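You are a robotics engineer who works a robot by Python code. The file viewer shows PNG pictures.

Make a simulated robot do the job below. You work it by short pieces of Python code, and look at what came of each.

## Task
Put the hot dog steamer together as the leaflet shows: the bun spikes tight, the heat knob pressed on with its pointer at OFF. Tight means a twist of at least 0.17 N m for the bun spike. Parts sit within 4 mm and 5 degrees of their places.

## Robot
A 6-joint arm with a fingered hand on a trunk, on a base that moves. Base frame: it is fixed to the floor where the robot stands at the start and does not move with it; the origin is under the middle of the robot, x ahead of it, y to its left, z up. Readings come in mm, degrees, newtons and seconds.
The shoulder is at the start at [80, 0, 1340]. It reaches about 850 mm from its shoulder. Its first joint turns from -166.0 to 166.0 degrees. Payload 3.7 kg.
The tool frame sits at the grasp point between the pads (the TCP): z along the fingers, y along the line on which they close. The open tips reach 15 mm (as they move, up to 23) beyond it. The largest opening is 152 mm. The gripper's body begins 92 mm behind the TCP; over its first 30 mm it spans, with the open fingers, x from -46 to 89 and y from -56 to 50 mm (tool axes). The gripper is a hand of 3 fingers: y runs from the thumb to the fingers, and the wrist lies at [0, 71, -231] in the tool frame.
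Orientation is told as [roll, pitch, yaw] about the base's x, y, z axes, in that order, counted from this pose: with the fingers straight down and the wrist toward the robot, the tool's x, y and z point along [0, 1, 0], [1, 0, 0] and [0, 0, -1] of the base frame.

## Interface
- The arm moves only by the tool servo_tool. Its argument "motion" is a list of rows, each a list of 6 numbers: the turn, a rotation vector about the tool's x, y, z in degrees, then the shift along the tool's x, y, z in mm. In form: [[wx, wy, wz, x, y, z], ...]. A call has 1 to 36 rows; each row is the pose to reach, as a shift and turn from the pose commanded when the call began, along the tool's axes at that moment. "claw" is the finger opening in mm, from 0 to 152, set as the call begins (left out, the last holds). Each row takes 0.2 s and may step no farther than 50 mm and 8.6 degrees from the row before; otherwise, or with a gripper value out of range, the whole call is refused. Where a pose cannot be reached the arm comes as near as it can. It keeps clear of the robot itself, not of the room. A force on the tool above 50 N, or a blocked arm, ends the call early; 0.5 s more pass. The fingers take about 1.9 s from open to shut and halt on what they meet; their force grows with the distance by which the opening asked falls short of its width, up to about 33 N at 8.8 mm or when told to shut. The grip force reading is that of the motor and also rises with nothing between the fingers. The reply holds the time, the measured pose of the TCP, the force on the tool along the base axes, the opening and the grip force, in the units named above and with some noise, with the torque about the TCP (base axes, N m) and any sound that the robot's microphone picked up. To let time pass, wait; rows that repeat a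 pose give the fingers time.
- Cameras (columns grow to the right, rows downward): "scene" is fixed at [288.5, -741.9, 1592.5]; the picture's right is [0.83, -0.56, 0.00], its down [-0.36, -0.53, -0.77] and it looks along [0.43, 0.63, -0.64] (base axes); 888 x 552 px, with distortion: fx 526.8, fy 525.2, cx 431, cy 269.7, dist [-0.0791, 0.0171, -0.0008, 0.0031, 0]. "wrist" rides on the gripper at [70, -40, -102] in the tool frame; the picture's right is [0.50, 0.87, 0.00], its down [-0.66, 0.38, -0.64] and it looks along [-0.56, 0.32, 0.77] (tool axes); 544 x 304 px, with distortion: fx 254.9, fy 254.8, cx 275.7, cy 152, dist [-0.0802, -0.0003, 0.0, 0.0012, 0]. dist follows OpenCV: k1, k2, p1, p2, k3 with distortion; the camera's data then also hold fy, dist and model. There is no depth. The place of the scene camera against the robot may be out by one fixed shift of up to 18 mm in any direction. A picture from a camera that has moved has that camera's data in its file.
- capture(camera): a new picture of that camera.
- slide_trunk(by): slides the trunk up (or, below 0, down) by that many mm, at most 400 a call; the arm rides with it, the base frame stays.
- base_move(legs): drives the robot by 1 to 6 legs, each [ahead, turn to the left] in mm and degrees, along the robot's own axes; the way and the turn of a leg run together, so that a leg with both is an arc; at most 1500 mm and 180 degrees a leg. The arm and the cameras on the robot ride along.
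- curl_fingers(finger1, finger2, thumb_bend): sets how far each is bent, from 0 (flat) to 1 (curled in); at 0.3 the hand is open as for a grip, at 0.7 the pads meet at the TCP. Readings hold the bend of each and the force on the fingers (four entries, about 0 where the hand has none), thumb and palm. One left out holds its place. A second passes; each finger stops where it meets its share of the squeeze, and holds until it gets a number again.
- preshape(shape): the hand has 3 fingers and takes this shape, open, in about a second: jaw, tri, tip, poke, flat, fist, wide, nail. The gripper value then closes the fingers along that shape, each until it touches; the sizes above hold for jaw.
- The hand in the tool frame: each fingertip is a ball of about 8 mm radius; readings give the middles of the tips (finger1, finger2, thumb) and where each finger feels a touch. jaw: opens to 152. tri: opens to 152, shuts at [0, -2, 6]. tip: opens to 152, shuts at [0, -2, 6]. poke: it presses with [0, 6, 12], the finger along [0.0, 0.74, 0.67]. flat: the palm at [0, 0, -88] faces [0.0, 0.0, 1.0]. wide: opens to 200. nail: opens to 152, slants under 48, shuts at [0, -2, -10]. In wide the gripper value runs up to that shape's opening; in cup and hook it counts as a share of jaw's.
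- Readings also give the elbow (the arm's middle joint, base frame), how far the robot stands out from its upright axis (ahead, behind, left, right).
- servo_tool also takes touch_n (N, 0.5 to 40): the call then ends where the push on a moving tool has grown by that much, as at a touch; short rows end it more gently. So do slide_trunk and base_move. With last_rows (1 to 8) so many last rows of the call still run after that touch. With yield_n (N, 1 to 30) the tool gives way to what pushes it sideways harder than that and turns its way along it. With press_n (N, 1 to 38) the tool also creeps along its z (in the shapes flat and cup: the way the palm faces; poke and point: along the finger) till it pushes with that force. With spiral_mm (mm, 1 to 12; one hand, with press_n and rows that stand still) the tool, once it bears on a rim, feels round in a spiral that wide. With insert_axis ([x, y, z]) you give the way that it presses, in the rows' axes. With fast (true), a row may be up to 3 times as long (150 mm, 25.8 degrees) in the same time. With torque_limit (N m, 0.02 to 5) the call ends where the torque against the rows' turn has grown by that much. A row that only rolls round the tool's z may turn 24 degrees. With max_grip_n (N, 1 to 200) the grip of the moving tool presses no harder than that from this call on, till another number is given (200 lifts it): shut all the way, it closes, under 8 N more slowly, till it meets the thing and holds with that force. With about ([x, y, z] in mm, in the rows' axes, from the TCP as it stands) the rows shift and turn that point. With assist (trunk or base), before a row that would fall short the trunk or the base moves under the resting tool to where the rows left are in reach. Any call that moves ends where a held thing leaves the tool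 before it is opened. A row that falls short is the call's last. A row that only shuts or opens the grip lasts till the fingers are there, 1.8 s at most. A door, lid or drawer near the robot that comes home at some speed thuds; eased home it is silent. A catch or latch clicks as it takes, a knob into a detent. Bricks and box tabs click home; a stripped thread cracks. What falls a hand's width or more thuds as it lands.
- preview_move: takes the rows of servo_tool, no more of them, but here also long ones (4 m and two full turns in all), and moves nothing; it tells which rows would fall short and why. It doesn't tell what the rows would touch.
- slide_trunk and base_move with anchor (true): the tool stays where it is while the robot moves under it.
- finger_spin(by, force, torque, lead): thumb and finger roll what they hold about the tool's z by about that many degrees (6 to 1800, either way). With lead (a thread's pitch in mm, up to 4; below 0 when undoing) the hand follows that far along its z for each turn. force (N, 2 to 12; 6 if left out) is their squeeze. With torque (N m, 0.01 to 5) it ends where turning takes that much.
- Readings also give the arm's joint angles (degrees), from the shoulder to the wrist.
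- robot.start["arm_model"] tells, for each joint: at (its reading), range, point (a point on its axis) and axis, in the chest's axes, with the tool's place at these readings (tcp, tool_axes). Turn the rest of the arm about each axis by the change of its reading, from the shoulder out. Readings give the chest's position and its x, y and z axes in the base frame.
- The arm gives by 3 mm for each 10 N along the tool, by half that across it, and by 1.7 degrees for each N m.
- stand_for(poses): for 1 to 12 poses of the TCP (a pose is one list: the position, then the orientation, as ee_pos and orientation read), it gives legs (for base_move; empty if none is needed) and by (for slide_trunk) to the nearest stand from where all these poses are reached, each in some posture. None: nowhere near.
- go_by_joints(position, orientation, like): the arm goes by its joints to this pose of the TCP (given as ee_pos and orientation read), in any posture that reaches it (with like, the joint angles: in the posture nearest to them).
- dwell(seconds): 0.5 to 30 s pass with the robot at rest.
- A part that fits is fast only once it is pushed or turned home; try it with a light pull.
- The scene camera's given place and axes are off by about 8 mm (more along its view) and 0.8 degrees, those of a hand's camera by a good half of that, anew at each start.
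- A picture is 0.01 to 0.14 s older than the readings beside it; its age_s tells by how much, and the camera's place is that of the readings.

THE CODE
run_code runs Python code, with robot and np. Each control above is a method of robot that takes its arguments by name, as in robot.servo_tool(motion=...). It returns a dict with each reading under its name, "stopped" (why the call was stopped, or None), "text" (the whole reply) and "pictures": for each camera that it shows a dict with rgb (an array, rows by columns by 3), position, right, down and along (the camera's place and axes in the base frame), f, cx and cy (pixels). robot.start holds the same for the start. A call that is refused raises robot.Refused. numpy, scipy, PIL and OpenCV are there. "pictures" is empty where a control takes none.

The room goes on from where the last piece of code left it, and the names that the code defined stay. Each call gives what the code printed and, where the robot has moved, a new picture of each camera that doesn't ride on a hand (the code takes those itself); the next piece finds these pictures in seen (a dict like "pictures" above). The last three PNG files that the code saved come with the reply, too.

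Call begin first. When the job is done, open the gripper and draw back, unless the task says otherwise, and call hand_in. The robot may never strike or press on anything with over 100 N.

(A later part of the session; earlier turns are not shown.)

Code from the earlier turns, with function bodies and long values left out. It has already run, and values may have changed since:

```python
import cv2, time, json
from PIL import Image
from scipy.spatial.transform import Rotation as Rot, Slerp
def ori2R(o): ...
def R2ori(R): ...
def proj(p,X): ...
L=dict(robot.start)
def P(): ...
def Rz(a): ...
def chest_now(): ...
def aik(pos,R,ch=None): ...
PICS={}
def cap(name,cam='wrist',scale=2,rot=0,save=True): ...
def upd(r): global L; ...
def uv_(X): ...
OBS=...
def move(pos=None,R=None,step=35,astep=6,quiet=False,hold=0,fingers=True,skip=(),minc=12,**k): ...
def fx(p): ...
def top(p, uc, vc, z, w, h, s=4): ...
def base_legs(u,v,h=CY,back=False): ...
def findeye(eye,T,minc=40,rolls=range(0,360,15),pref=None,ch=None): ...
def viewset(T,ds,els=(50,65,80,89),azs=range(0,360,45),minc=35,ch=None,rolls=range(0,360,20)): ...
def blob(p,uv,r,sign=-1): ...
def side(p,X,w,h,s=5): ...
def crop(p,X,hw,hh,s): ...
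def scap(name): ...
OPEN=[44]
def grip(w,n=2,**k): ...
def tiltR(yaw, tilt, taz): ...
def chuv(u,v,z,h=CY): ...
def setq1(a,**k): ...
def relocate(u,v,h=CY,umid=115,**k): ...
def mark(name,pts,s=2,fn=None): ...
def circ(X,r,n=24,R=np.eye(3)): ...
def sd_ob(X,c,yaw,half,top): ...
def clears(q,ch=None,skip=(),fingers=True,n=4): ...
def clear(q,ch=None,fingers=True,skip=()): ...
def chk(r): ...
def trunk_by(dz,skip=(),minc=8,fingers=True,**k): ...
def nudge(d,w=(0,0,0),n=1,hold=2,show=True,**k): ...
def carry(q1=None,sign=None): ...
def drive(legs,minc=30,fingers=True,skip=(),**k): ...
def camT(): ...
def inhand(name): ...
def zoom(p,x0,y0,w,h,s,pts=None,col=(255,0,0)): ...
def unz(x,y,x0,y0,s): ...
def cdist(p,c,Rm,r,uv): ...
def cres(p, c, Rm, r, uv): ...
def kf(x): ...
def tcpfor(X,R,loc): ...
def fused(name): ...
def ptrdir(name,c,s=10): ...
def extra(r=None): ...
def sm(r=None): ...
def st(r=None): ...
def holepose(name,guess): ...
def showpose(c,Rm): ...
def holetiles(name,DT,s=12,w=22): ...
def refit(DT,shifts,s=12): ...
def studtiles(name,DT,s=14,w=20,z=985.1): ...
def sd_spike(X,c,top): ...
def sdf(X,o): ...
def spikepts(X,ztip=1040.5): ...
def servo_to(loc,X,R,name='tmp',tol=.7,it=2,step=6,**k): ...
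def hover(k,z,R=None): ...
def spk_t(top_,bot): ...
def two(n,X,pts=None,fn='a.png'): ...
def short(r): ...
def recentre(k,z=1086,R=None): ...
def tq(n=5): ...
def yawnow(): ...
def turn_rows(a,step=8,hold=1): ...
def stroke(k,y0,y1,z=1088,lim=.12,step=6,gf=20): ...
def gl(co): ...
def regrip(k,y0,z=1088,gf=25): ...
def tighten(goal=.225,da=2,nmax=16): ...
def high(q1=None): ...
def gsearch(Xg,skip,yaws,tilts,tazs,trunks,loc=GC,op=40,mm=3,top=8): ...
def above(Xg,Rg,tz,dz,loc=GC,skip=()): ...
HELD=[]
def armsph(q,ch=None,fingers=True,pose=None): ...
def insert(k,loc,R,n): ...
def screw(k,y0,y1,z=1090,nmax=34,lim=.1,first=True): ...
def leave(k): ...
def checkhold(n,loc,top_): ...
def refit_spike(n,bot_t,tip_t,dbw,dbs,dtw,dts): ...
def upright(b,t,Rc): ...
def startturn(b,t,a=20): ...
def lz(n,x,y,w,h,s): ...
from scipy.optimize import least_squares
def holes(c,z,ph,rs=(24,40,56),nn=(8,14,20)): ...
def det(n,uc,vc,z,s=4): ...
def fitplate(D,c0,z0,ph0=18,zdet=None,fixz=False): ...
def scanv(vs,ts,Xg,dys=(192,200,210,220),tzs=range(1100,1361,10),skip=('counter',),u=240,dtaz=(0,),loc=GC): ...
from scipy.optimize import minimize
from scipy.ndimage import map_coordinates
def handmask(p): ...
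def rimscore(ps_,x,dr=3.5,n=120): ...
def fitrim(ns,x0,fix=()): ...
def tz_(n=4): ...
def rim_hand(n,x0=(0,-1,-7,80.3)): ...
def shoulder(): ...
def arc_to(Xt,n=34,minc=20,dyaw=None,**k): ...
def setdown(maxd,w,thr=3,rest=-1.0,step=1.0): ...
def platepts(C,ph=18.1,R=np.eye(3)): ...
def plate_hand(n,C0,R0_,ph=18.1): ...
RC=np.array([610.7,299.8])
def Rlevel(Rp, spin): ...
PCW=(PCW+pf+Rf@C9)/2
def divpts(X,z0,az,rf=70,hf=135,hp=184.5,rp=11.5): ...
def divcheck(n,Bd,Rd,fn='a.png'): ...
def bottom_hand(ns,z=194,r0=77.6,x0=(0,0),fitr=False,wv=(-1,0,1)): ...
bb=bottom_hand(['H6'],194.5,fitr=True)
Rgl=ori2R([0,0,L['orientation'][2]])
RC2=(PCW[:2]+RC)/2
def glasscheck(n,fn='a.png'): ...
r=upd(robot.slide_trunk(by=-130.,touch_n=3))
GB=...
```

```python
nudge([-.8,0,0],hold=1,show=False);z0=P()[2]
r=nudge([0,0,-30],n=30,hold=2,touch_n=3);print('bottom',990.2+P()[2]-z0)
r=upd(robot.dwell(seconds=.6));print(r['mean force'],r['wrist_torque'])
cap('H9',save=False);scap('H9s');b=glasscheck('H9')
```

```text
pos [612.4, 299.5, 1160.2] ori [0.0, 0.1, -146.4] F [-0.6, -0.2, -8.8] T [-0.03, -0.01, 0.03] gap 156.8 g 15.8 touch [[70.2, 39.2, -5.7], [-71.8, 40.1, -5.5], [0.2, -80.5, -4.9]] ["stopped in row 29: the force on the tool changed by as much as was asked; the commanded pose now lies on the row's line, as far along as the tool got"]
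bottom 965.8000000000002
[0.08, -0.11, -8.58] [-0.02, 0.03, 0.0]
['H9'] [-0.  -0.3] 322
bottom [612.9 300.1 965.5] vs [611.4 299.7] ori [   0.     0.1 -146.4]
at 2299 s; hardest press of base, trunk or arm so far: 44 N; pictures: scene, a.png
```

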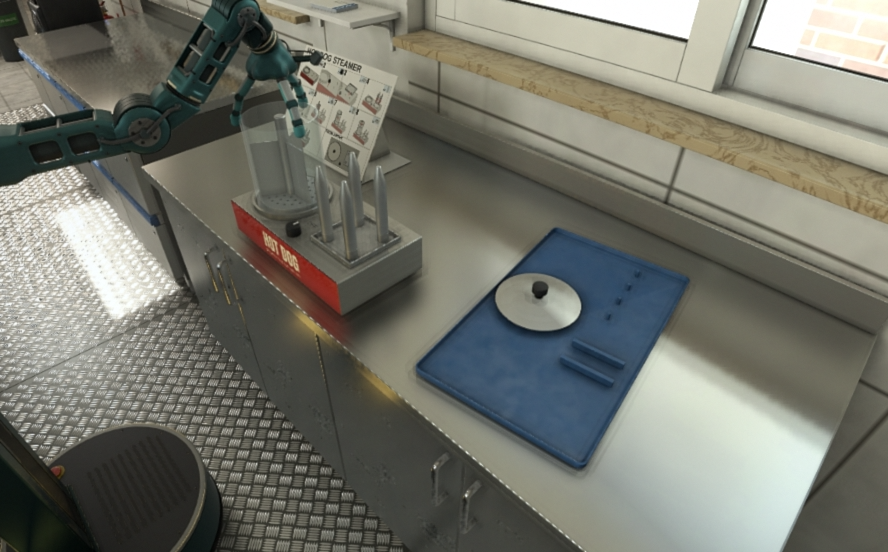

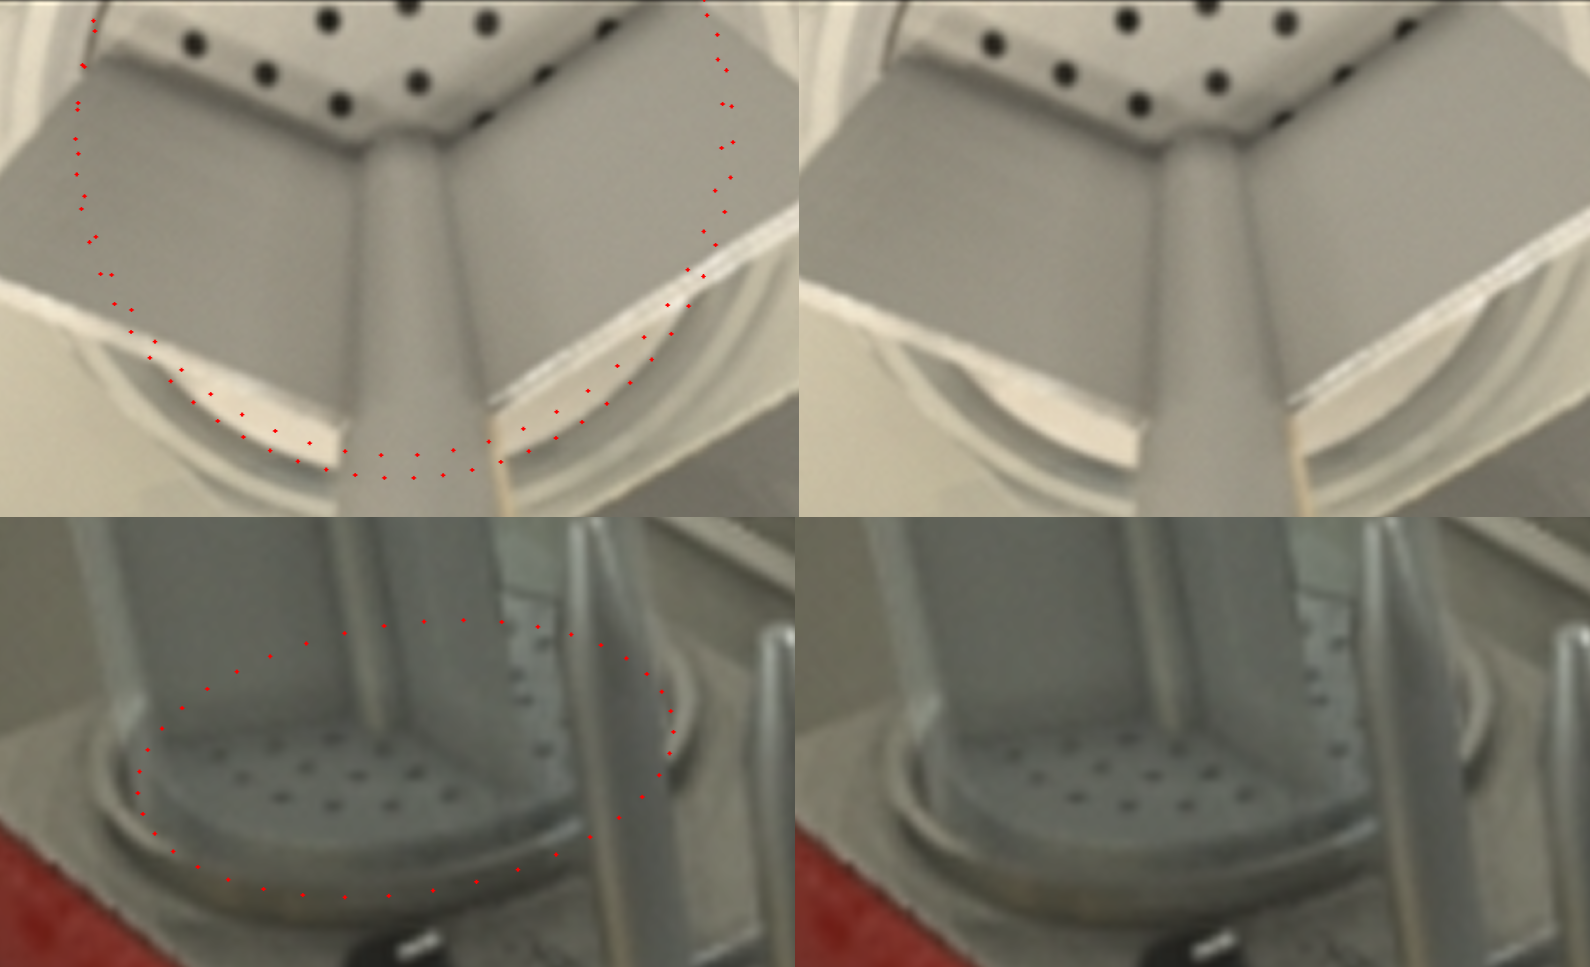

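```python
for i in range(8):
    r=upd(robot.dwell(seconds=.5));fz=r['mean force'][2];print(P()[2],r['mean force'])
    if fz>-1: break
    nudge([0,0,-max(.5,min(1.2,-fz*.2))],hold=1,show=False)
if fz>-1:
    r=grip(200,8);sm(r);HELD[:]=[];cap('H10',save=False)
    trunk_by(60);upd(robot.dwell(seconds=.5));cap('H11',save=False);scap('H11s')
    trunk_by(70);upd(robot.dwell(seconds=.5));cap('H12',save=False);scap('H12s')
    g3=fitrim(['H10','H11','H12','H12s'],[RC2[0],RC2[1],1166,80.3],fix=(3,));OBS['glass']=('c',g3[:2],83,1168)
    p=fx('H12s');u,v=proj(p,np.r_[RC2,1070]);pts=circ(g3[:3],80.3,48)
    Image.fromarray(np.hstack([zoom(fx('H11'),130,0,300,200,3,pts),zoom(p,int(u-65),int(v-65),130,133.4,4.5,pts)[:600]])).save('a.png')
```

```text
1160.2 [-0.2, -0.12, -8.34]
1159.8 [0.77, -0.62, -5.23]
1158.8 [-0.04, -1.0, -2.23]
1158.7 [0.32, -1.06, -2.11]
1158.5 [1.47, -1.13, 0.53]
pos [612.7, 300.1, 1158.5] ori [-0.1, 0.1, -146.4] F [0.04, -0.2, -0.64] T [-0.01, -0.02, 0.01] gap 198.8 g 0.1 touch None 
t 2311.3 pos [610.9, 299.8, 1218.3] ori [-0.1, 0.1, -146.4] F [-0.8, 0.2, -0.6] gap 198.8 g 0.1 q [13.8, 82.1, 0.0, 54.2, 24.3, -101.9, 153.9] 
t 2313.2 pos [613.0, 299.7, 1287.2] ori [-0.1, 0.1, -146.3] F [-0.7, 0.3, -0.2] gap 198.8 g 0.2 q [13.8, 81.9, 0.0, 54.1, 24.3, -101.8, 153.9] 
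[ 611.1  301.8 1164.9   80.3] 1549
at 2314 s; hardest press of base, trunk or arm so far: 44 N; pictures: scene, a.png
```

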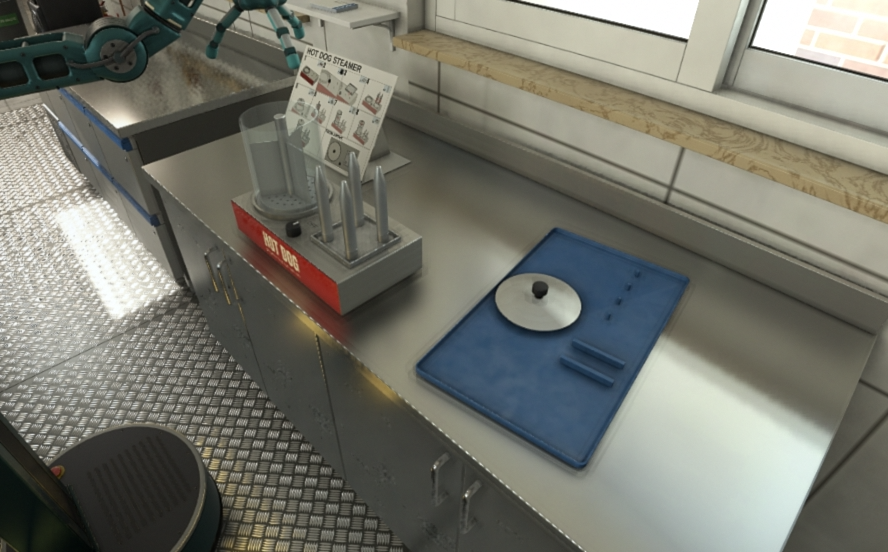

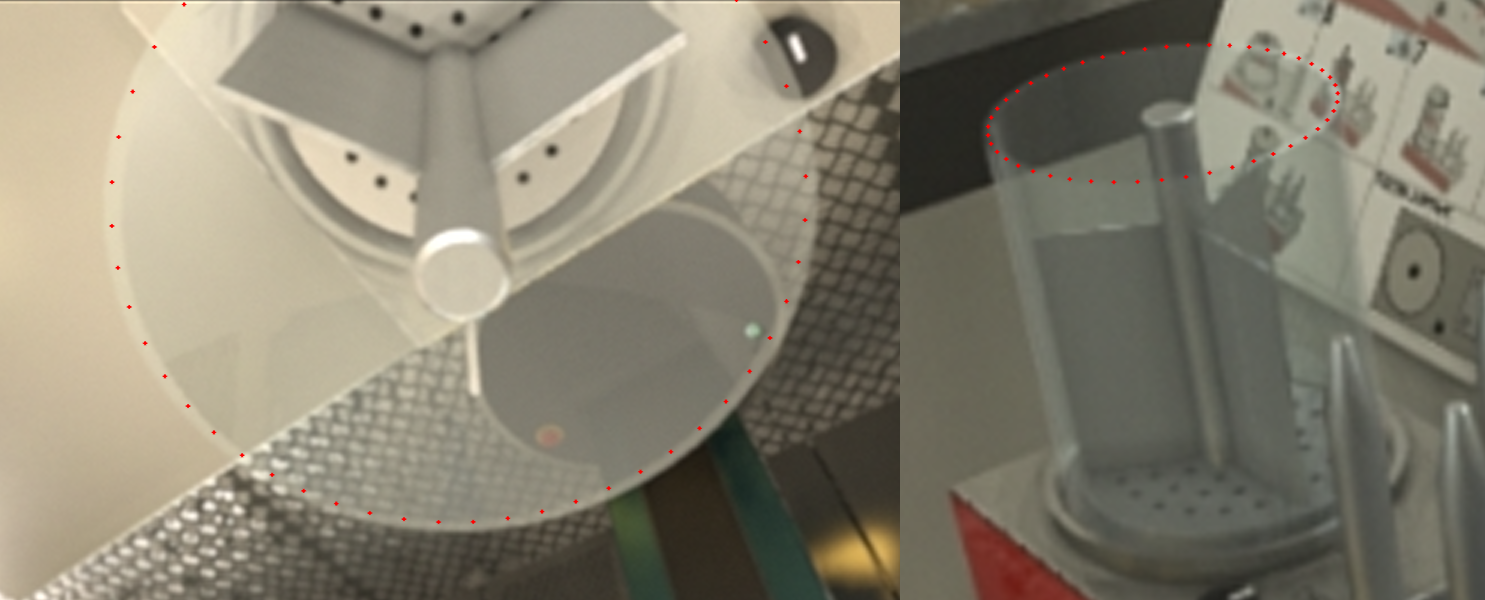

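```python
GT=(g3[:2]+RC2)/2
trunk_by(1472-chest_now()[2]);upd(robot.preshape(shape='tip'));grip(56,8,max_grip_n=7);setq1(-35);st()
relocate(170,-374);upd(robot.dwell(seconds=.5));c=chest_now();print(uv_(c[:3]),c[3])
scap('K0s');LK=np.array([897.1,-221.1])
ns=['K0s','u1','x1','w0','x0','P0','P1','G1']
ims=[side(n,np.r_[LK,905],70,70,5.7) for n in ns]
for a in ims:
    for z in (890,900,910,920): cv2.line(a,(0,int((940-z)*5.7)),(25,int((940-z)*5.7)),(255,0,0),1)
Image.fromarray(np.vstack([np.hstack(ims[:4]),np.hstack(ims[4:])])).save('a.png')
ims=[top(n,845,-374.3,886,200,200,2) for n in ns];Image.fromarray(np.vstack([np.hstack(ims[:4]),np.hstack(ims[4:])])).save('b.png')
```

```text
t 2315.6 pos [613.5, 300.4, 1392.2] ori [-0.1, 0.1, -146.4] F [-0.5, 0.1, 0.6] gap 198.8 g 0.0 q [13.8, 81.8, 0.0, 54.3, 24.3, -101.8, 153.9] 
t 2322.7 pos [412.8, 758.5, 1393.3] ori [-0.1, -0.1, -97.8] F [-0.2, 0.5, -0.2] gap 55.1 g 0.0 q [-35.2, 81.9, 0.0, 54.1, 24.0, -101.8, 154.1] 
t 2322.7 pos [412.8, 758.5, 1393.3] ori [-0.1, -0.1, -97.8] F [-0.2, 0.5, -0.2] gap 55.1 g 0.0 q [-35.2, 81.9, 0.0, 54.1, 24.0, -101.8, 154.1] 
   base [ 112.6 -371.1 1473.4] 9.5 clear (209, 'tip', 'glass') gap 55.1 0.1
   base [ 178.5 -375.1 1473.2] 7.2 clear (230, 'tip', 'glass') gap 55.1 0.0
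[ 171.5 -374.4 1473.4] 7.1982164094198415
at 2336 s; hardest press of base, trunk or arm so far: 44 N; pictures: scene, a.png, b.png
```

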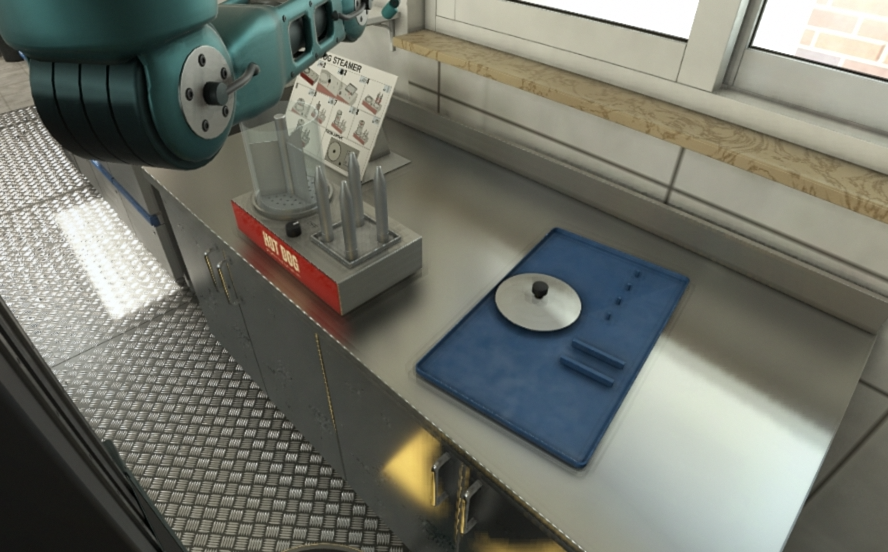

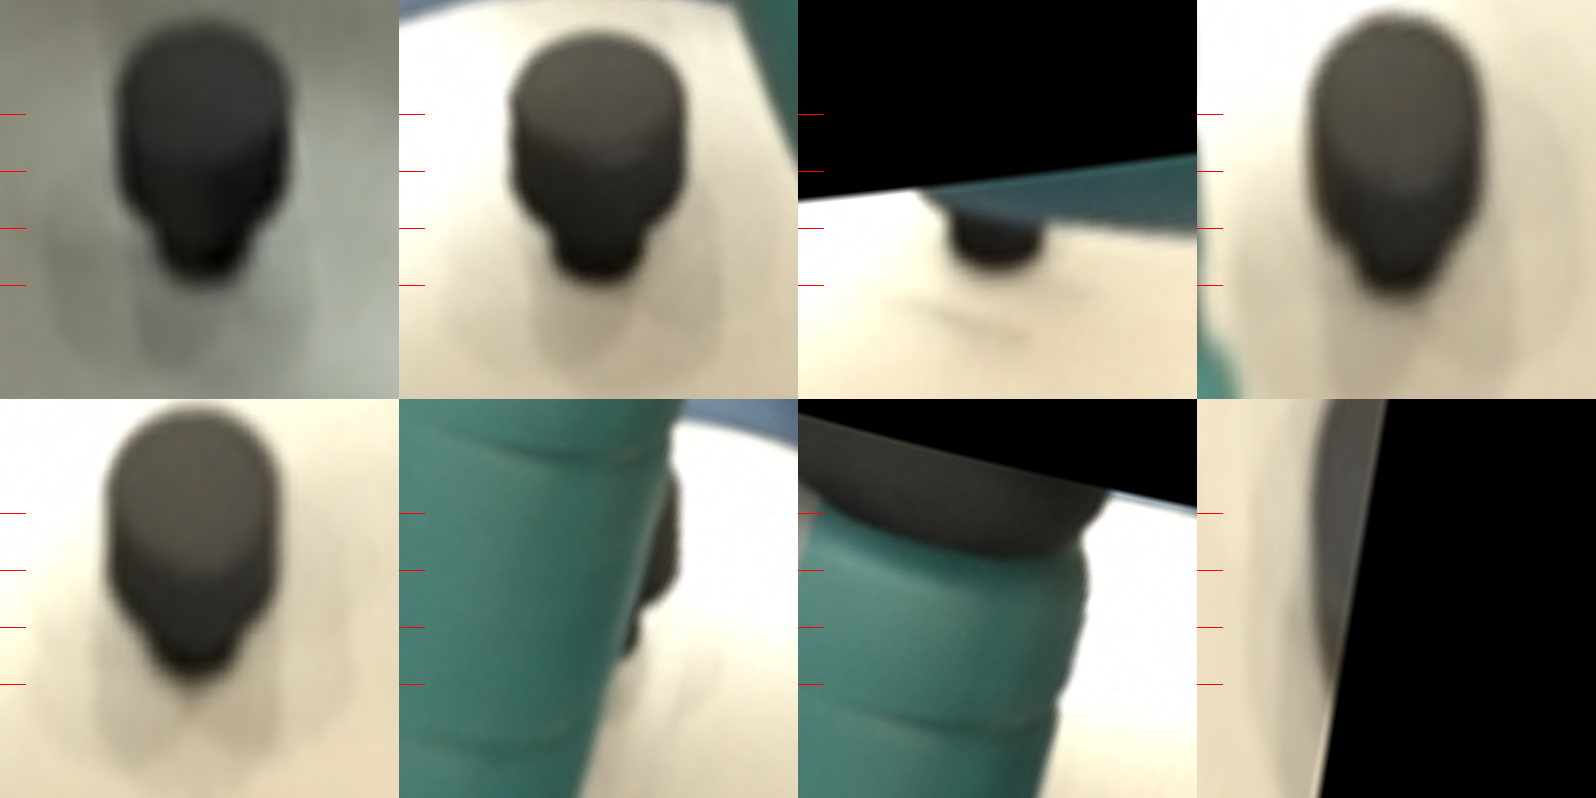

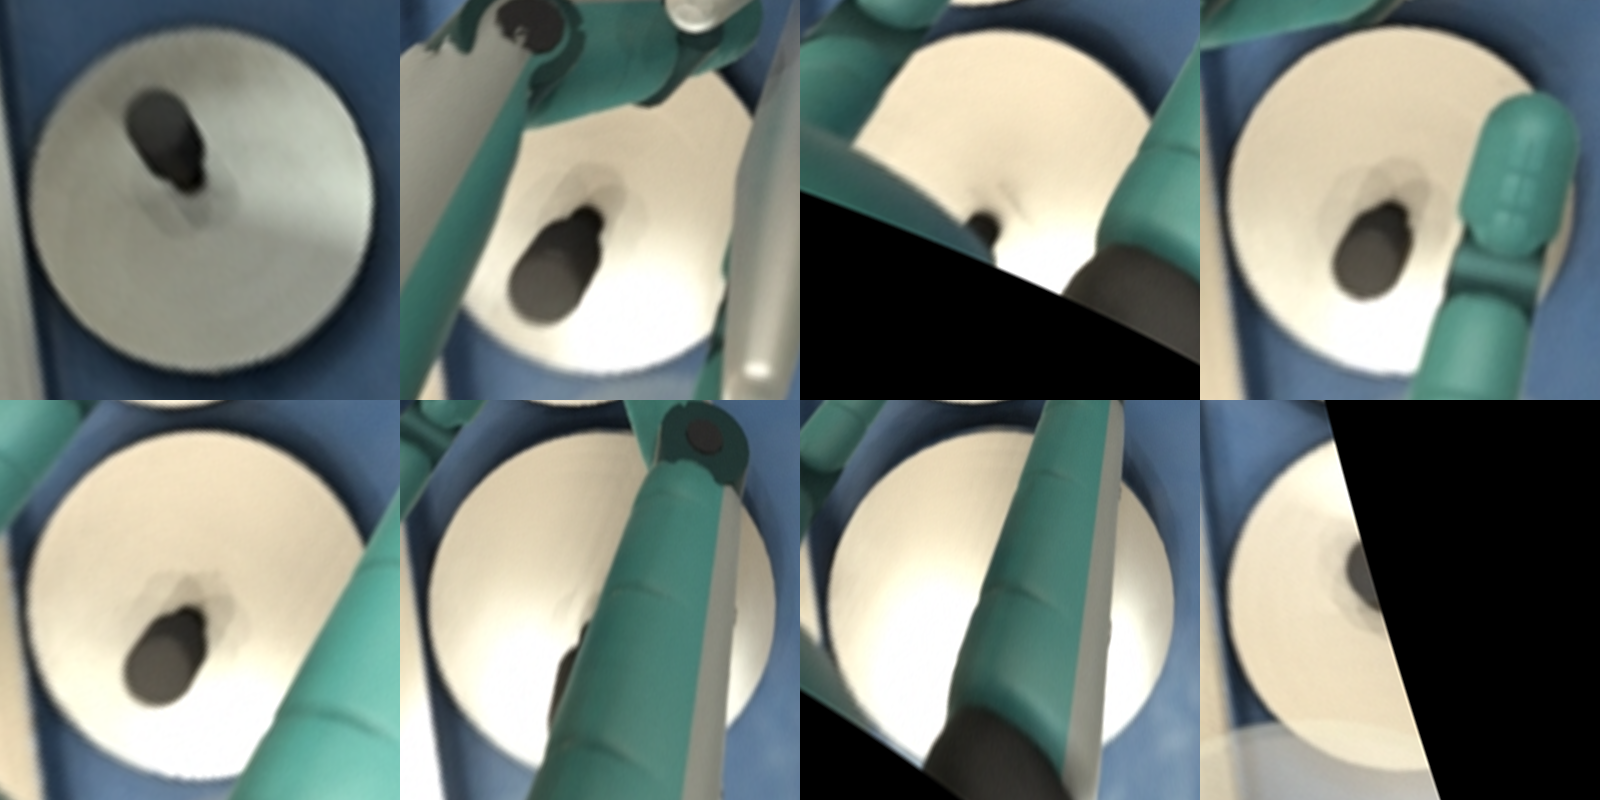

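```python
Xg=np.r_[LK,911];Rg=ori2R([0,0,222]);GK=np.array([.2,1.5,6]);OPEN[0]=56
c=chest_now()
for tz in (1090,1110,1130):
    ch=(c[0],c[1],tz,c[3]);print(tz,[(round(m),np.round(q).tolist(),clears(q,ch,('lid','lidk'),n=3)) for m,q in aik(tcpfor(Xg,Rg,GK),Rg,ch) if q[6]>0 and q[3]>8 and m>0][:1])
above(Xg,Rg,1110,50,loc=GK)
servo_to(GK,Xg+[0,0,45],Rg,'K1',tol=.6)
def lidpts(C,R=np.eye(3)): return np.array(C)+np.vstack([circ([0,0,0],86.5,48),circ([0,0,37],15.2,16),circ([0,0,23],15.2,16)])@R.T
mark('K1',lidpts(np.r_[LK,886]),2.5,'a.png')
```

```text
1090 [(15, [1.0, 66.0, 0.0, 69.0, 22.0, -100.0, 156.0], [(30, 'tip', 'counter'), (175, 'finger', 'rim'), (199, 'upper', 'steamer')])]
1110 [(16, [1.0, 64.0, 0.0, 70.0, 22.0, -99.0, 155.0], [(30, 'tip', 'counter'), (175, 'finger', 'rim'), (200, 'upper', 'steamer')])]
1130 [(18, [1.0, 62.0, 0.0, 70.0, 22.0, -97.0, 154.0], [(30, 'tip', 'counter'), (175, 'finger', 'rim'), (201, 'upper', 'steamer')])]
t 2337.7 pos [906.5, -214.0, 1392.3] ori [-0.5, -0.2, -134.6] F [1.4, -0.2, 0.3] gap 55.1 g 0.0 q [0.6, 82.2, 0.0, 53.3, 24.5, -101.6, 153.7] 
t 2338.9 pos [895.3, -221.1, 1279.5] ori [-0.1, 0.1, -137.8] F [-1.0, -0.4, -0.1] gap 55.1 g 0.0 q [0.7, 63.7, 0.0, 70.4, 22.4, -99.0, 155.1] 
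t 2343.2 pos [894.9, -220.9, 967.6] ori [-0.1, 0.0, -137.7] F [-0.8, 0.7, -0.7] gap 55.1 g 0.1 q [0.6, 63.8, 0.0, 70.2, 22.4, -98.9, 155.0]
at 2345 s; hardest press of base, trunk or arm so far: 44 N; pictures: scene, a.png
```

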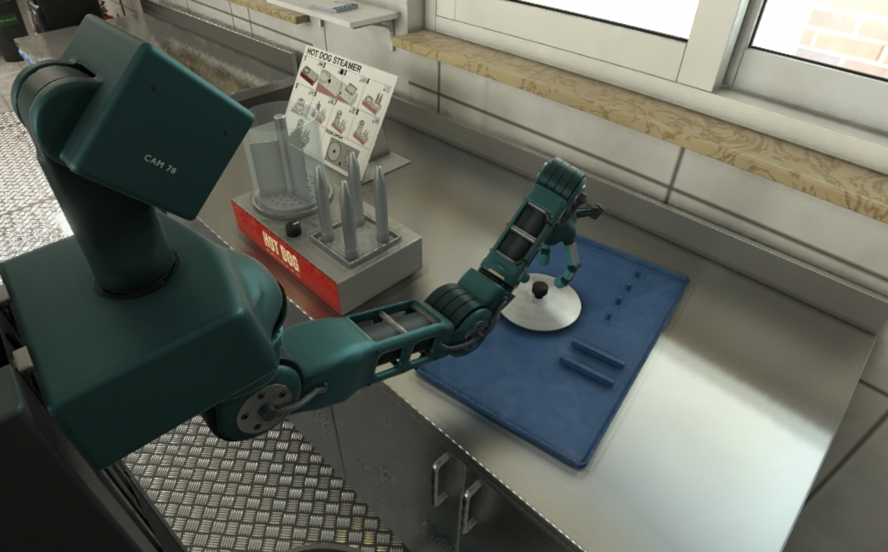

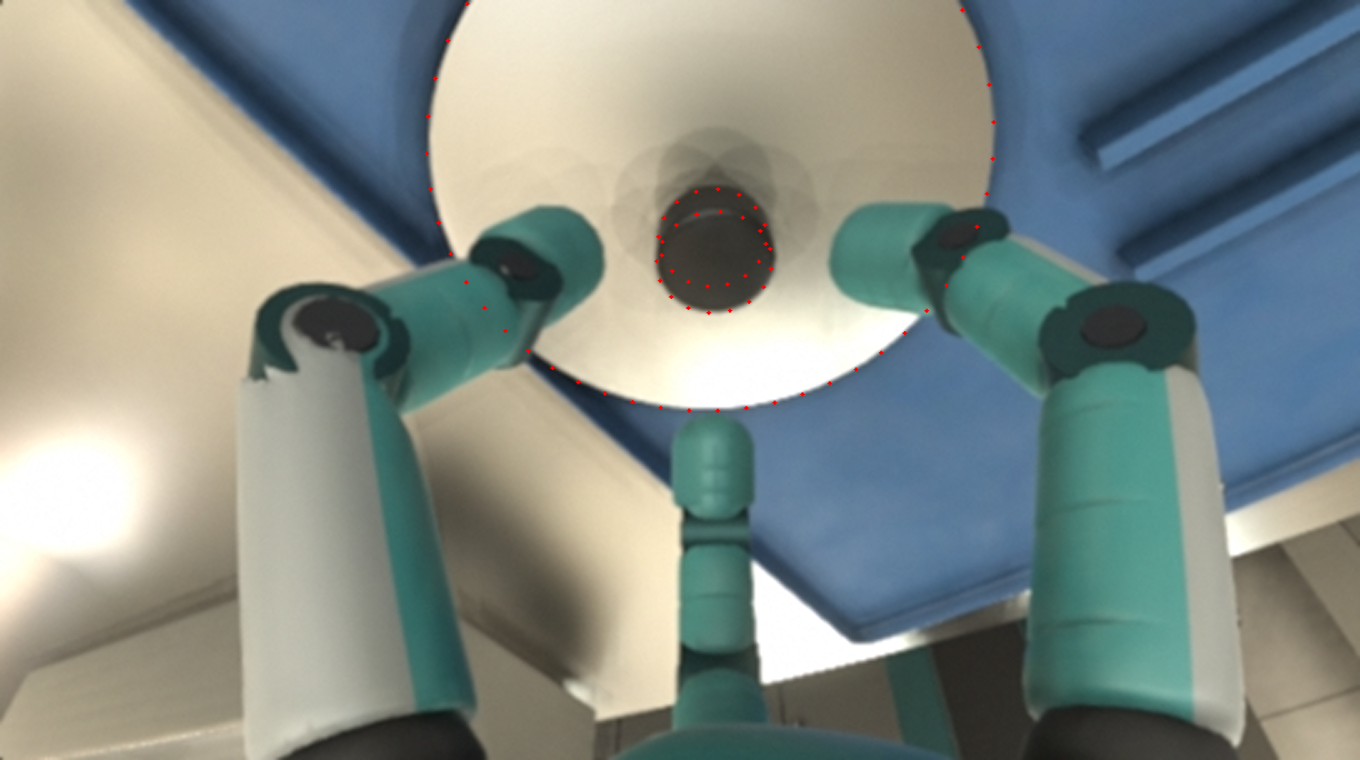

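```python
r=upd(robot.slide_trunk(by=-45.,touch_n=3));st(r)
servo_to(GK,Xg+[.3,-.4,0],Rg,'K2',tol=.6,touch_n=4);pf,Rf=fused('K2');print('grip pt',pf+Rf@GK);Cl=Rf.T@(np.r_[LK+[.3,-.4],886]-pf);Rl=Rf.T.copy()
r=grip(0,6,max_grip_n=7);sm(r);r=grip(0,5,max_grip_n=12);sm(r);cap('K3',save=False)
del OBS['lid'],OBS['lidk']
nudge([0,0,9],n=6,hold=3);tz_();cap('K4',save=False)
Image.fromarray(np.vstack([np.hstack([zoom(inhand(n),110,0,350,240,2.25,lidpts(Cl,Rl)) for n in ('K2','K3')]),np.hstack([zoom(inhand('K4'),110,0,350,240,2.25,lidpts(Cl,Rl)),zoom(inhand('K4'),110,0,350,240,2.25)])])).save('a.png')
```

```text
t 2348.2 pos [899.2, -220.5, 916.5] ori [0.3, 0.0, -137.8] F [-0.4, -0.4, -1.2] gap 55.1 g 0.2 q [0.5, 63.5, 0.0, 69.6, 22.0, -97.8, 154.4] 
grip pt [ 898.  -220.9  910.5]
pos [899.7, -220.6, 916.2] ori [0.2, 0.0, -138.2] F [-0.35, -0.07, 0.12] T [-0.03, -0.03, -0.03] gap 26.8 g 7.0 touch [[15.2, 7.8, 5.3], [-13.7, 9.4, 4.1], [0.4, -14.4, 4.6]] 
pos [899.8, -220.6, 916.0] ori [0.2, 0.1, -138.2] F [-0.38, 0.34, 0.22] T [-0.03, -0.01, -0.04] gap 26.7 g 12.5 touch [[14.2, 7.6, 5.4], [-12.9, 8.5, 4.0], [0.2, -15.3, 4.8]] 
pos [898.7, -220.0, 924.3] ori [0.2, 0.1, -138.2] F [-0.12, 0.01, -2.25] T [-0.02, 0.0, -0.02] gap 25.9 g 12.0 touch [[15.4, 8.0, 4.8], [-13.0, 8.8, 5.4], [-0.3, -14.7, 4.9]] 
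2358.3 touch z [5.  4.7 5.4] F [ 0.   0.  -2.2] g 12.1 [12.1, 12.0, 0.0, 0.0, 10.1, 0.1] []
at 2358 s; hardest press of base, trunk or arm so far: 44 N; pictures: scene, a.png
```

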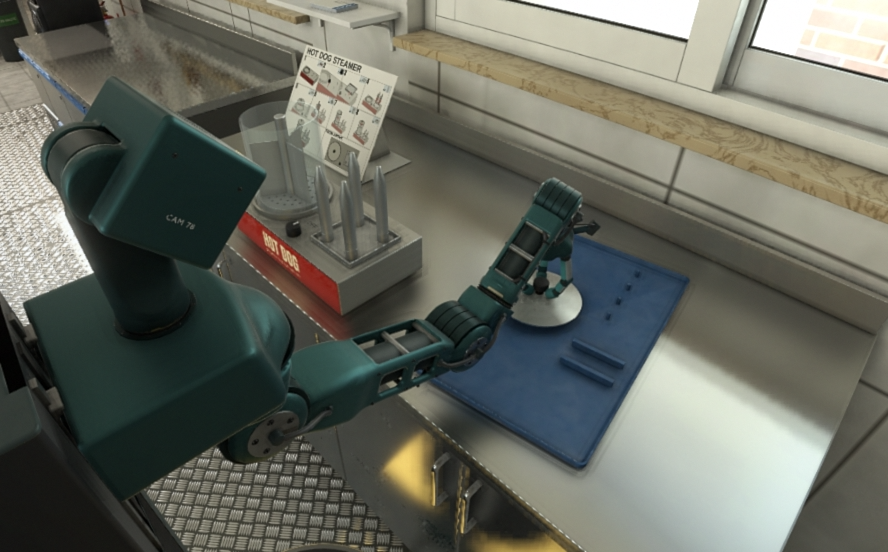

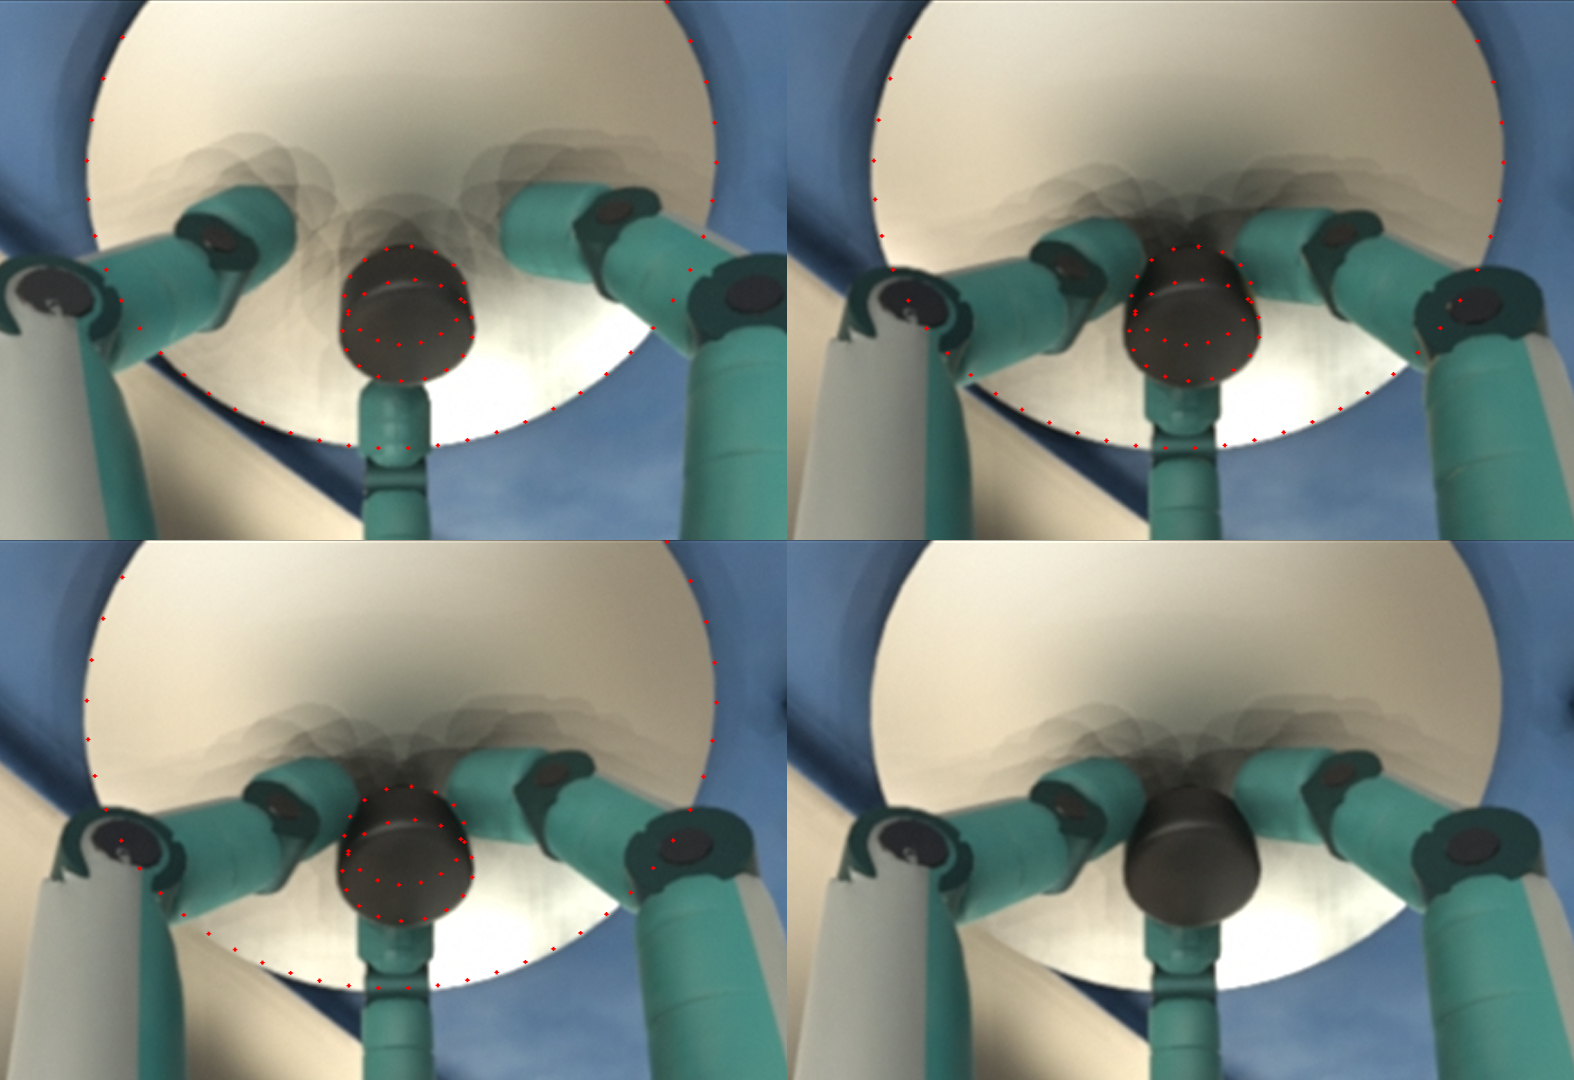

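```python
HELD[:]=[(Cl+Rl@np.array([79*np.cos(a),79*np.sin(a),-5]),8) for a in np.radians(np.arange(0,360,15))];OPEN[0]=28
trunk_by(40);trunk_by(1472-chest_now()[2]);high();setq1(-35);relocate(-15,170);tz_(2);setq1(3)
Rr=Rz(3)@Rl.T
chk(move(tcpfor(np.r_[GT,1255],Rr,Cl),Rr,step=8,astep=2.5,hold=2));trunk_by(-55)
servo_to(Cl,np.r_[GT,1191],Rr,'K5',tol=.6,it=3);scap('K5s');st()
def lidcheck(n,fn='a.png'):
    pf,Rf=fused(n);C=pf+Rf@Cl;print('lid',C,'vs',GT,(Rf@Rl)[:,2]*57.3);pts=lidpts(C,Rf@Rl);p=fx(n+'s');u,v=proj(p,C)
    Image.fromarray(np.vstack([np.hstack([zoom(p,int(u-56),int(v-30),112,66,7,np.vstack([pts,circ(np.r_[GT,1165.5],82,40)])),zoom(p,int(u-56),int(v-30),112,66,7)]),np.hstack([zoom(fx(n),110,0,350,220,2.24,pts)[:, :784],zoom(fx(n),110,0,350,220,2.24)[:, :784]])])).save(fn)
lidcheck('K5')
```

```text
t 2359.4 pos [900.1, -220.2, 966.0] ori [0.2, 0.0, -138.2] F [0.6, -0.4, -3.4] gap 26.0 g 11.6 q [0.5, 65.2, 0.0, 68.6, 21.9, -98.6, 155.1] 
t 2363.8 pos [900.8, -219.7, 1284.7] ori [0.2, 0.0, -138.2] F [-0.6, -0.5, -1.7] gap 25.8 g 11.8 q [0.5, 64.6, 0.0, 68.8, 21.9, -98.2, 154.9] 
t 2364.6 pos [887.6, -222.6, 1306.6] ori [0.1, 0.0, -139.4] F [0.1, -0.6, -1.6] gap 25.9 g 11.9 q [0.5, 65.1, 0.0, 73.1, 21.4, -102.4, 157.6] 
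t 2366.5 pos [718.1, 91.4, 1308.2] ori [-0.1, -0.1, -104.1] F [-0.5, -0.2, -2.3] gap 25.8 g 12.4 q [-35.1, 65.4, 0.0, 72.9, 21.4, -102.5, 158.0] 
   base [ 111.3 -372.1 1475.7] 7.2 clear (115, 'held', 'glass') gap 25.8 12.0
   base [ -12.1  167.7 1476.3] 9.7 clear (94, 'held', 'glass') gap 25.8 12.0
2379.5 touch z [7.  6.3 1.5] F [ 0.1  0.2 -2.5] g 11.8 [22.3, 13.5, 0.0, 0.0, 10.6, 0.0] []
t 2381.3 pos [613.7, 282.5, 1308.0] ori [-0.1, 0.3, -139.9] F [0.0, 0.5, -1.8] gap 25.7 g 12.5 q [3.0, 65.2, 0.0, 73.5, 21.5, -102.6, 158.2] 
t 2383.0 pos [612.3, 303.2, 1285.6] ori [0.0, -0.2, -135.3] F [0.6, 0.0, -2.5] gap 25.7 g 12.1 q [1.1, 63.4, 0.0, 72.2, 22.5, -100.8, 155.1] 
t 2384.3 pos [611.0, 304.8, 1231.5] ori [0.1, -0.2, -135.3] F [0.2, -0.7, -1.6] gap 25.7 g 11.6 q [1.0, 63.2, 0.0, 72.3, 22.5, -100.7, 155.1] 
t 2387.8 pos [613.3, 303.1, 1222.5] ori [-0.1, 0.1, -134.8] F [-0.3, -0.8, -2.3] gap 25.7 g 12.5 q [1.4, 62.1, 0.0, 72.4, 23.2, -99.6, 154.3] 
lid [ 611.4  300.8 1191.2] vs [611.2 300.8] [ 0.2 -0.2 57.3]
at 2388 s; hardest press of base, trunk or arm so far: 44 N; pictures: scene, a.png
```

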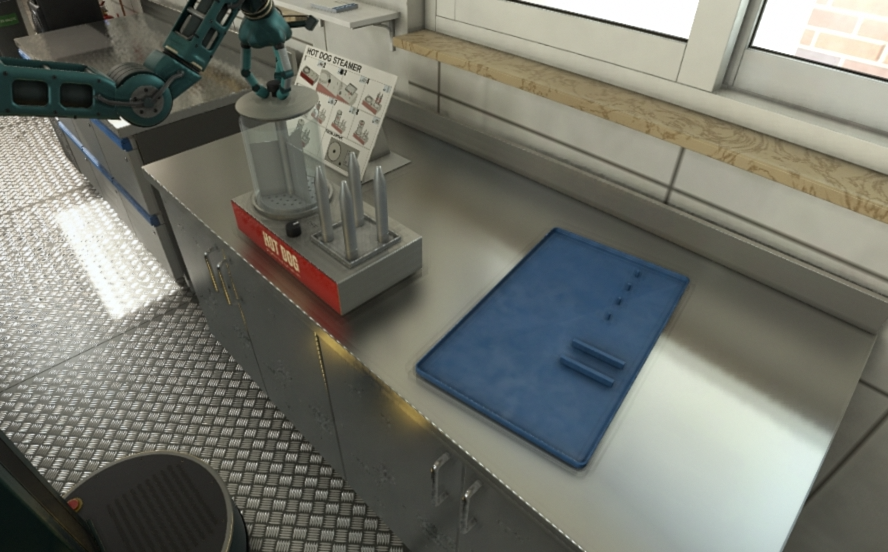

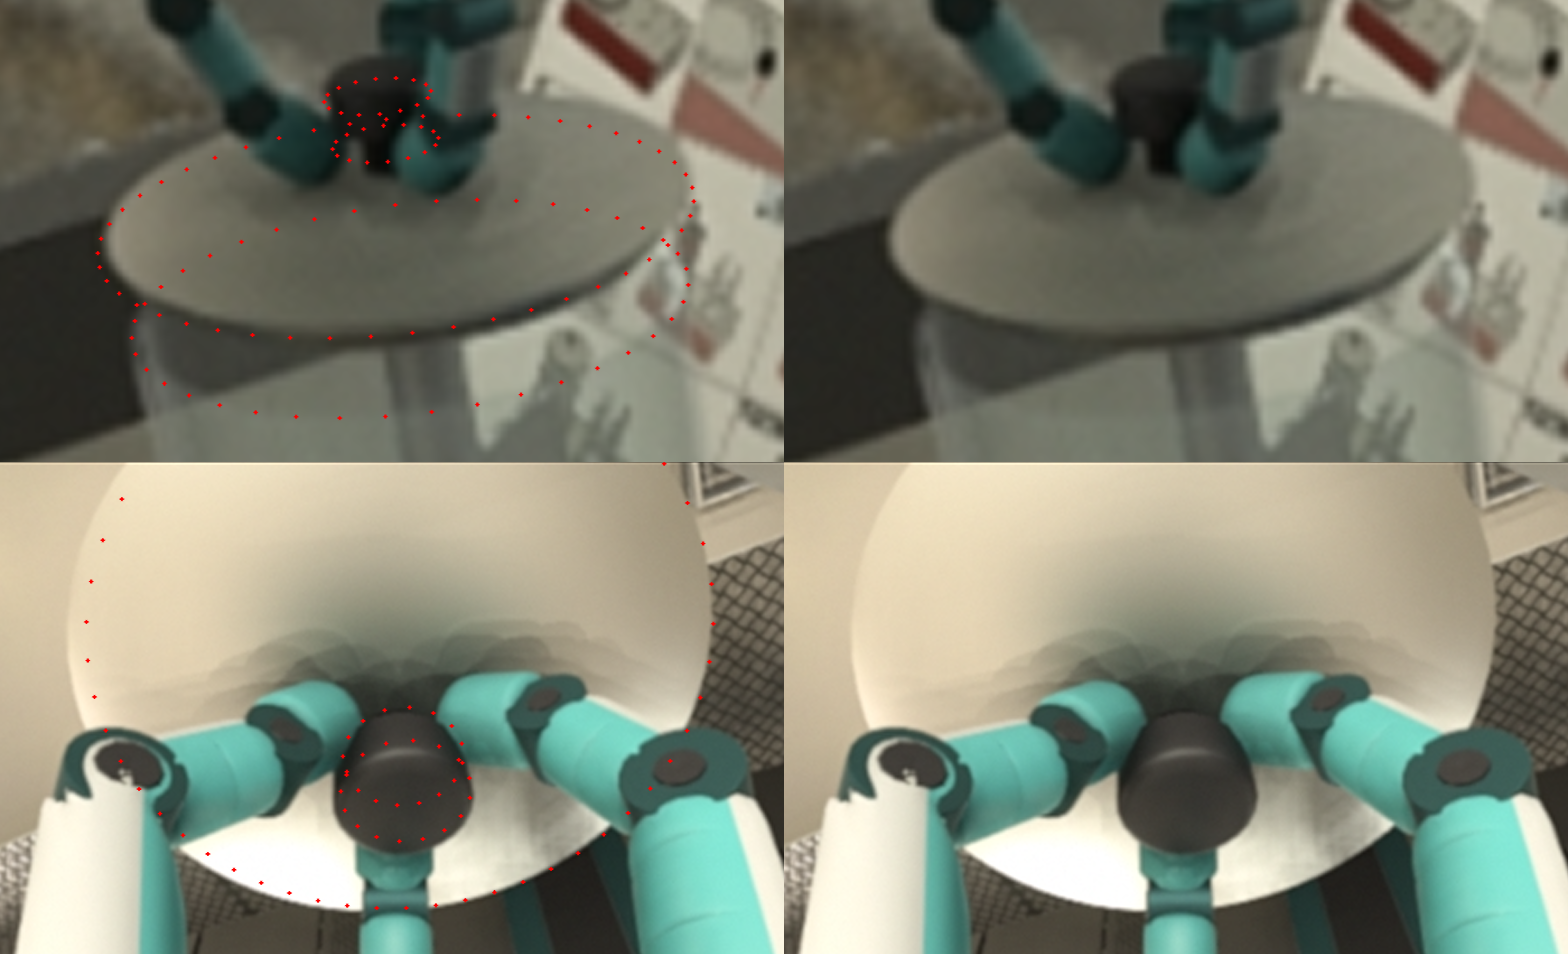

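```python
def edgepts(p_,C,Rm,r_,n=90,span=7,mask=None,thr=4):
    a=cv2.GaussianBlur(p_['rgb'].astype('f'),(0,0),.7);out=[]
    for t in np.linspace(0,2*np.pi,n,endpoint=False):
        e=Rm@np.array([np.cos(t),np.sin(t),0]);tg=Rm@np.array([-np.sin(t),np.cos(t),0]);u0=proj(p_,C+e*r_);d=proj(p_,C+e*r_+tg)-u0;d/=np.linalg.norm(d);nn=np.array([d[1],-d[0]])
        s=np.arange(-span,span+.01,.25);uv=u0+s[:,None]*nn
        if uv.min()<1 or uv[:,0].max()>a.shape[1]-2 or uv[:,1].max()>a.shape[0]-2: continue
        if mask is not None and mask[uv[:,1].astype(int),uv[:,0].astype(int)].any(): continue
        v=np.array([map_coordinates(a[...,k],uv.T[::-1],order=1) for k in range(3)]);g=np.linalg.norm(v[:,4:]-v[:,:-4],axis=0);j=g.argmax()
        if g[j]>thr and 0<j<len(g)-1: out.append(uv[j+2])
    return np.array(out)
def fitcircle(obs,C,Rm,r_,extra_=None):
    def res(x):
        Rr=Rot.from_rotvec([x[3],x[4],0]).as_matrix()@Rm;cp=circ(x[:3],r_,720,Rr);o=[]
        for p_,uv in obs:
            pr=proj(p_,cp);j=np.linalg.norm(uv[:,None]-pr[None],axis=2).argmin(1);d=pr[(j+1)%720]-pr[j-1];d/=np.linalg.norm(d,axis=1)[:,None];w=uv-pr[j];o.append(w[:,0]*d[:,1]-w[:,1]*d[:,0])
        if extra_: o.append(extra_(x[:3],Rr))
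        return np.concatenate(o)
    s=least_squares(res,np.r_[C,0,0],loss='cauchy',f_scale=.6,x_scale=[1,1,1,.02,.02],diff_step=None);print('med',np.round(np.median(np.abs(s.fun)),2),len(s.fun))
    return s.x[:3],Rot.from_rotvec([s.x[3],s.x[4],0]).as_matrix()@Rm
def lidfit(n,Cl,Rl):
    pf,Rf=fused(n);C,Rm=pf+Rf@Cl,Rf@Rl;pw,ps=fx(n),fx(n+'s');m=handmask(pw)|(cv2.dilate((pw['rgb'].max(2)<60).astype(np.uint8),np.ones((3,3)))>0)&False
    for sp in (9,4):
        obs=[(pw,edgepts(pw,C,Rm,86.5,120,sp,m)),(ps,edgepts(ps,C,Rm,86.5,60,2))];C,Rm=fitcircle(obs,C,Rm,86.5)
    print('lid',np.round(C,1),np.round(Rm[:,2]*57.3,1));return Rf.T@(C-pf),Rf.T@Rm
Cl,Rl=lidfit('K5',Cl-[0,0,4],Rl);print(Cl);lidcheck('K5')
```

```text
med 0.25 103
med 0.27 113
lid [ 613.1  302.2 1195.2] [-1.2 -1.7 57.3]
[ 0.4  0.1 26.6]
lid [ 613.1  302.2 1195.2] vs [611.2 300.8] [-1.2 -1.7 57.3]
at 2388 s; hardest press of base, trunk or arm so far: 44 N; pictures: a.png
```

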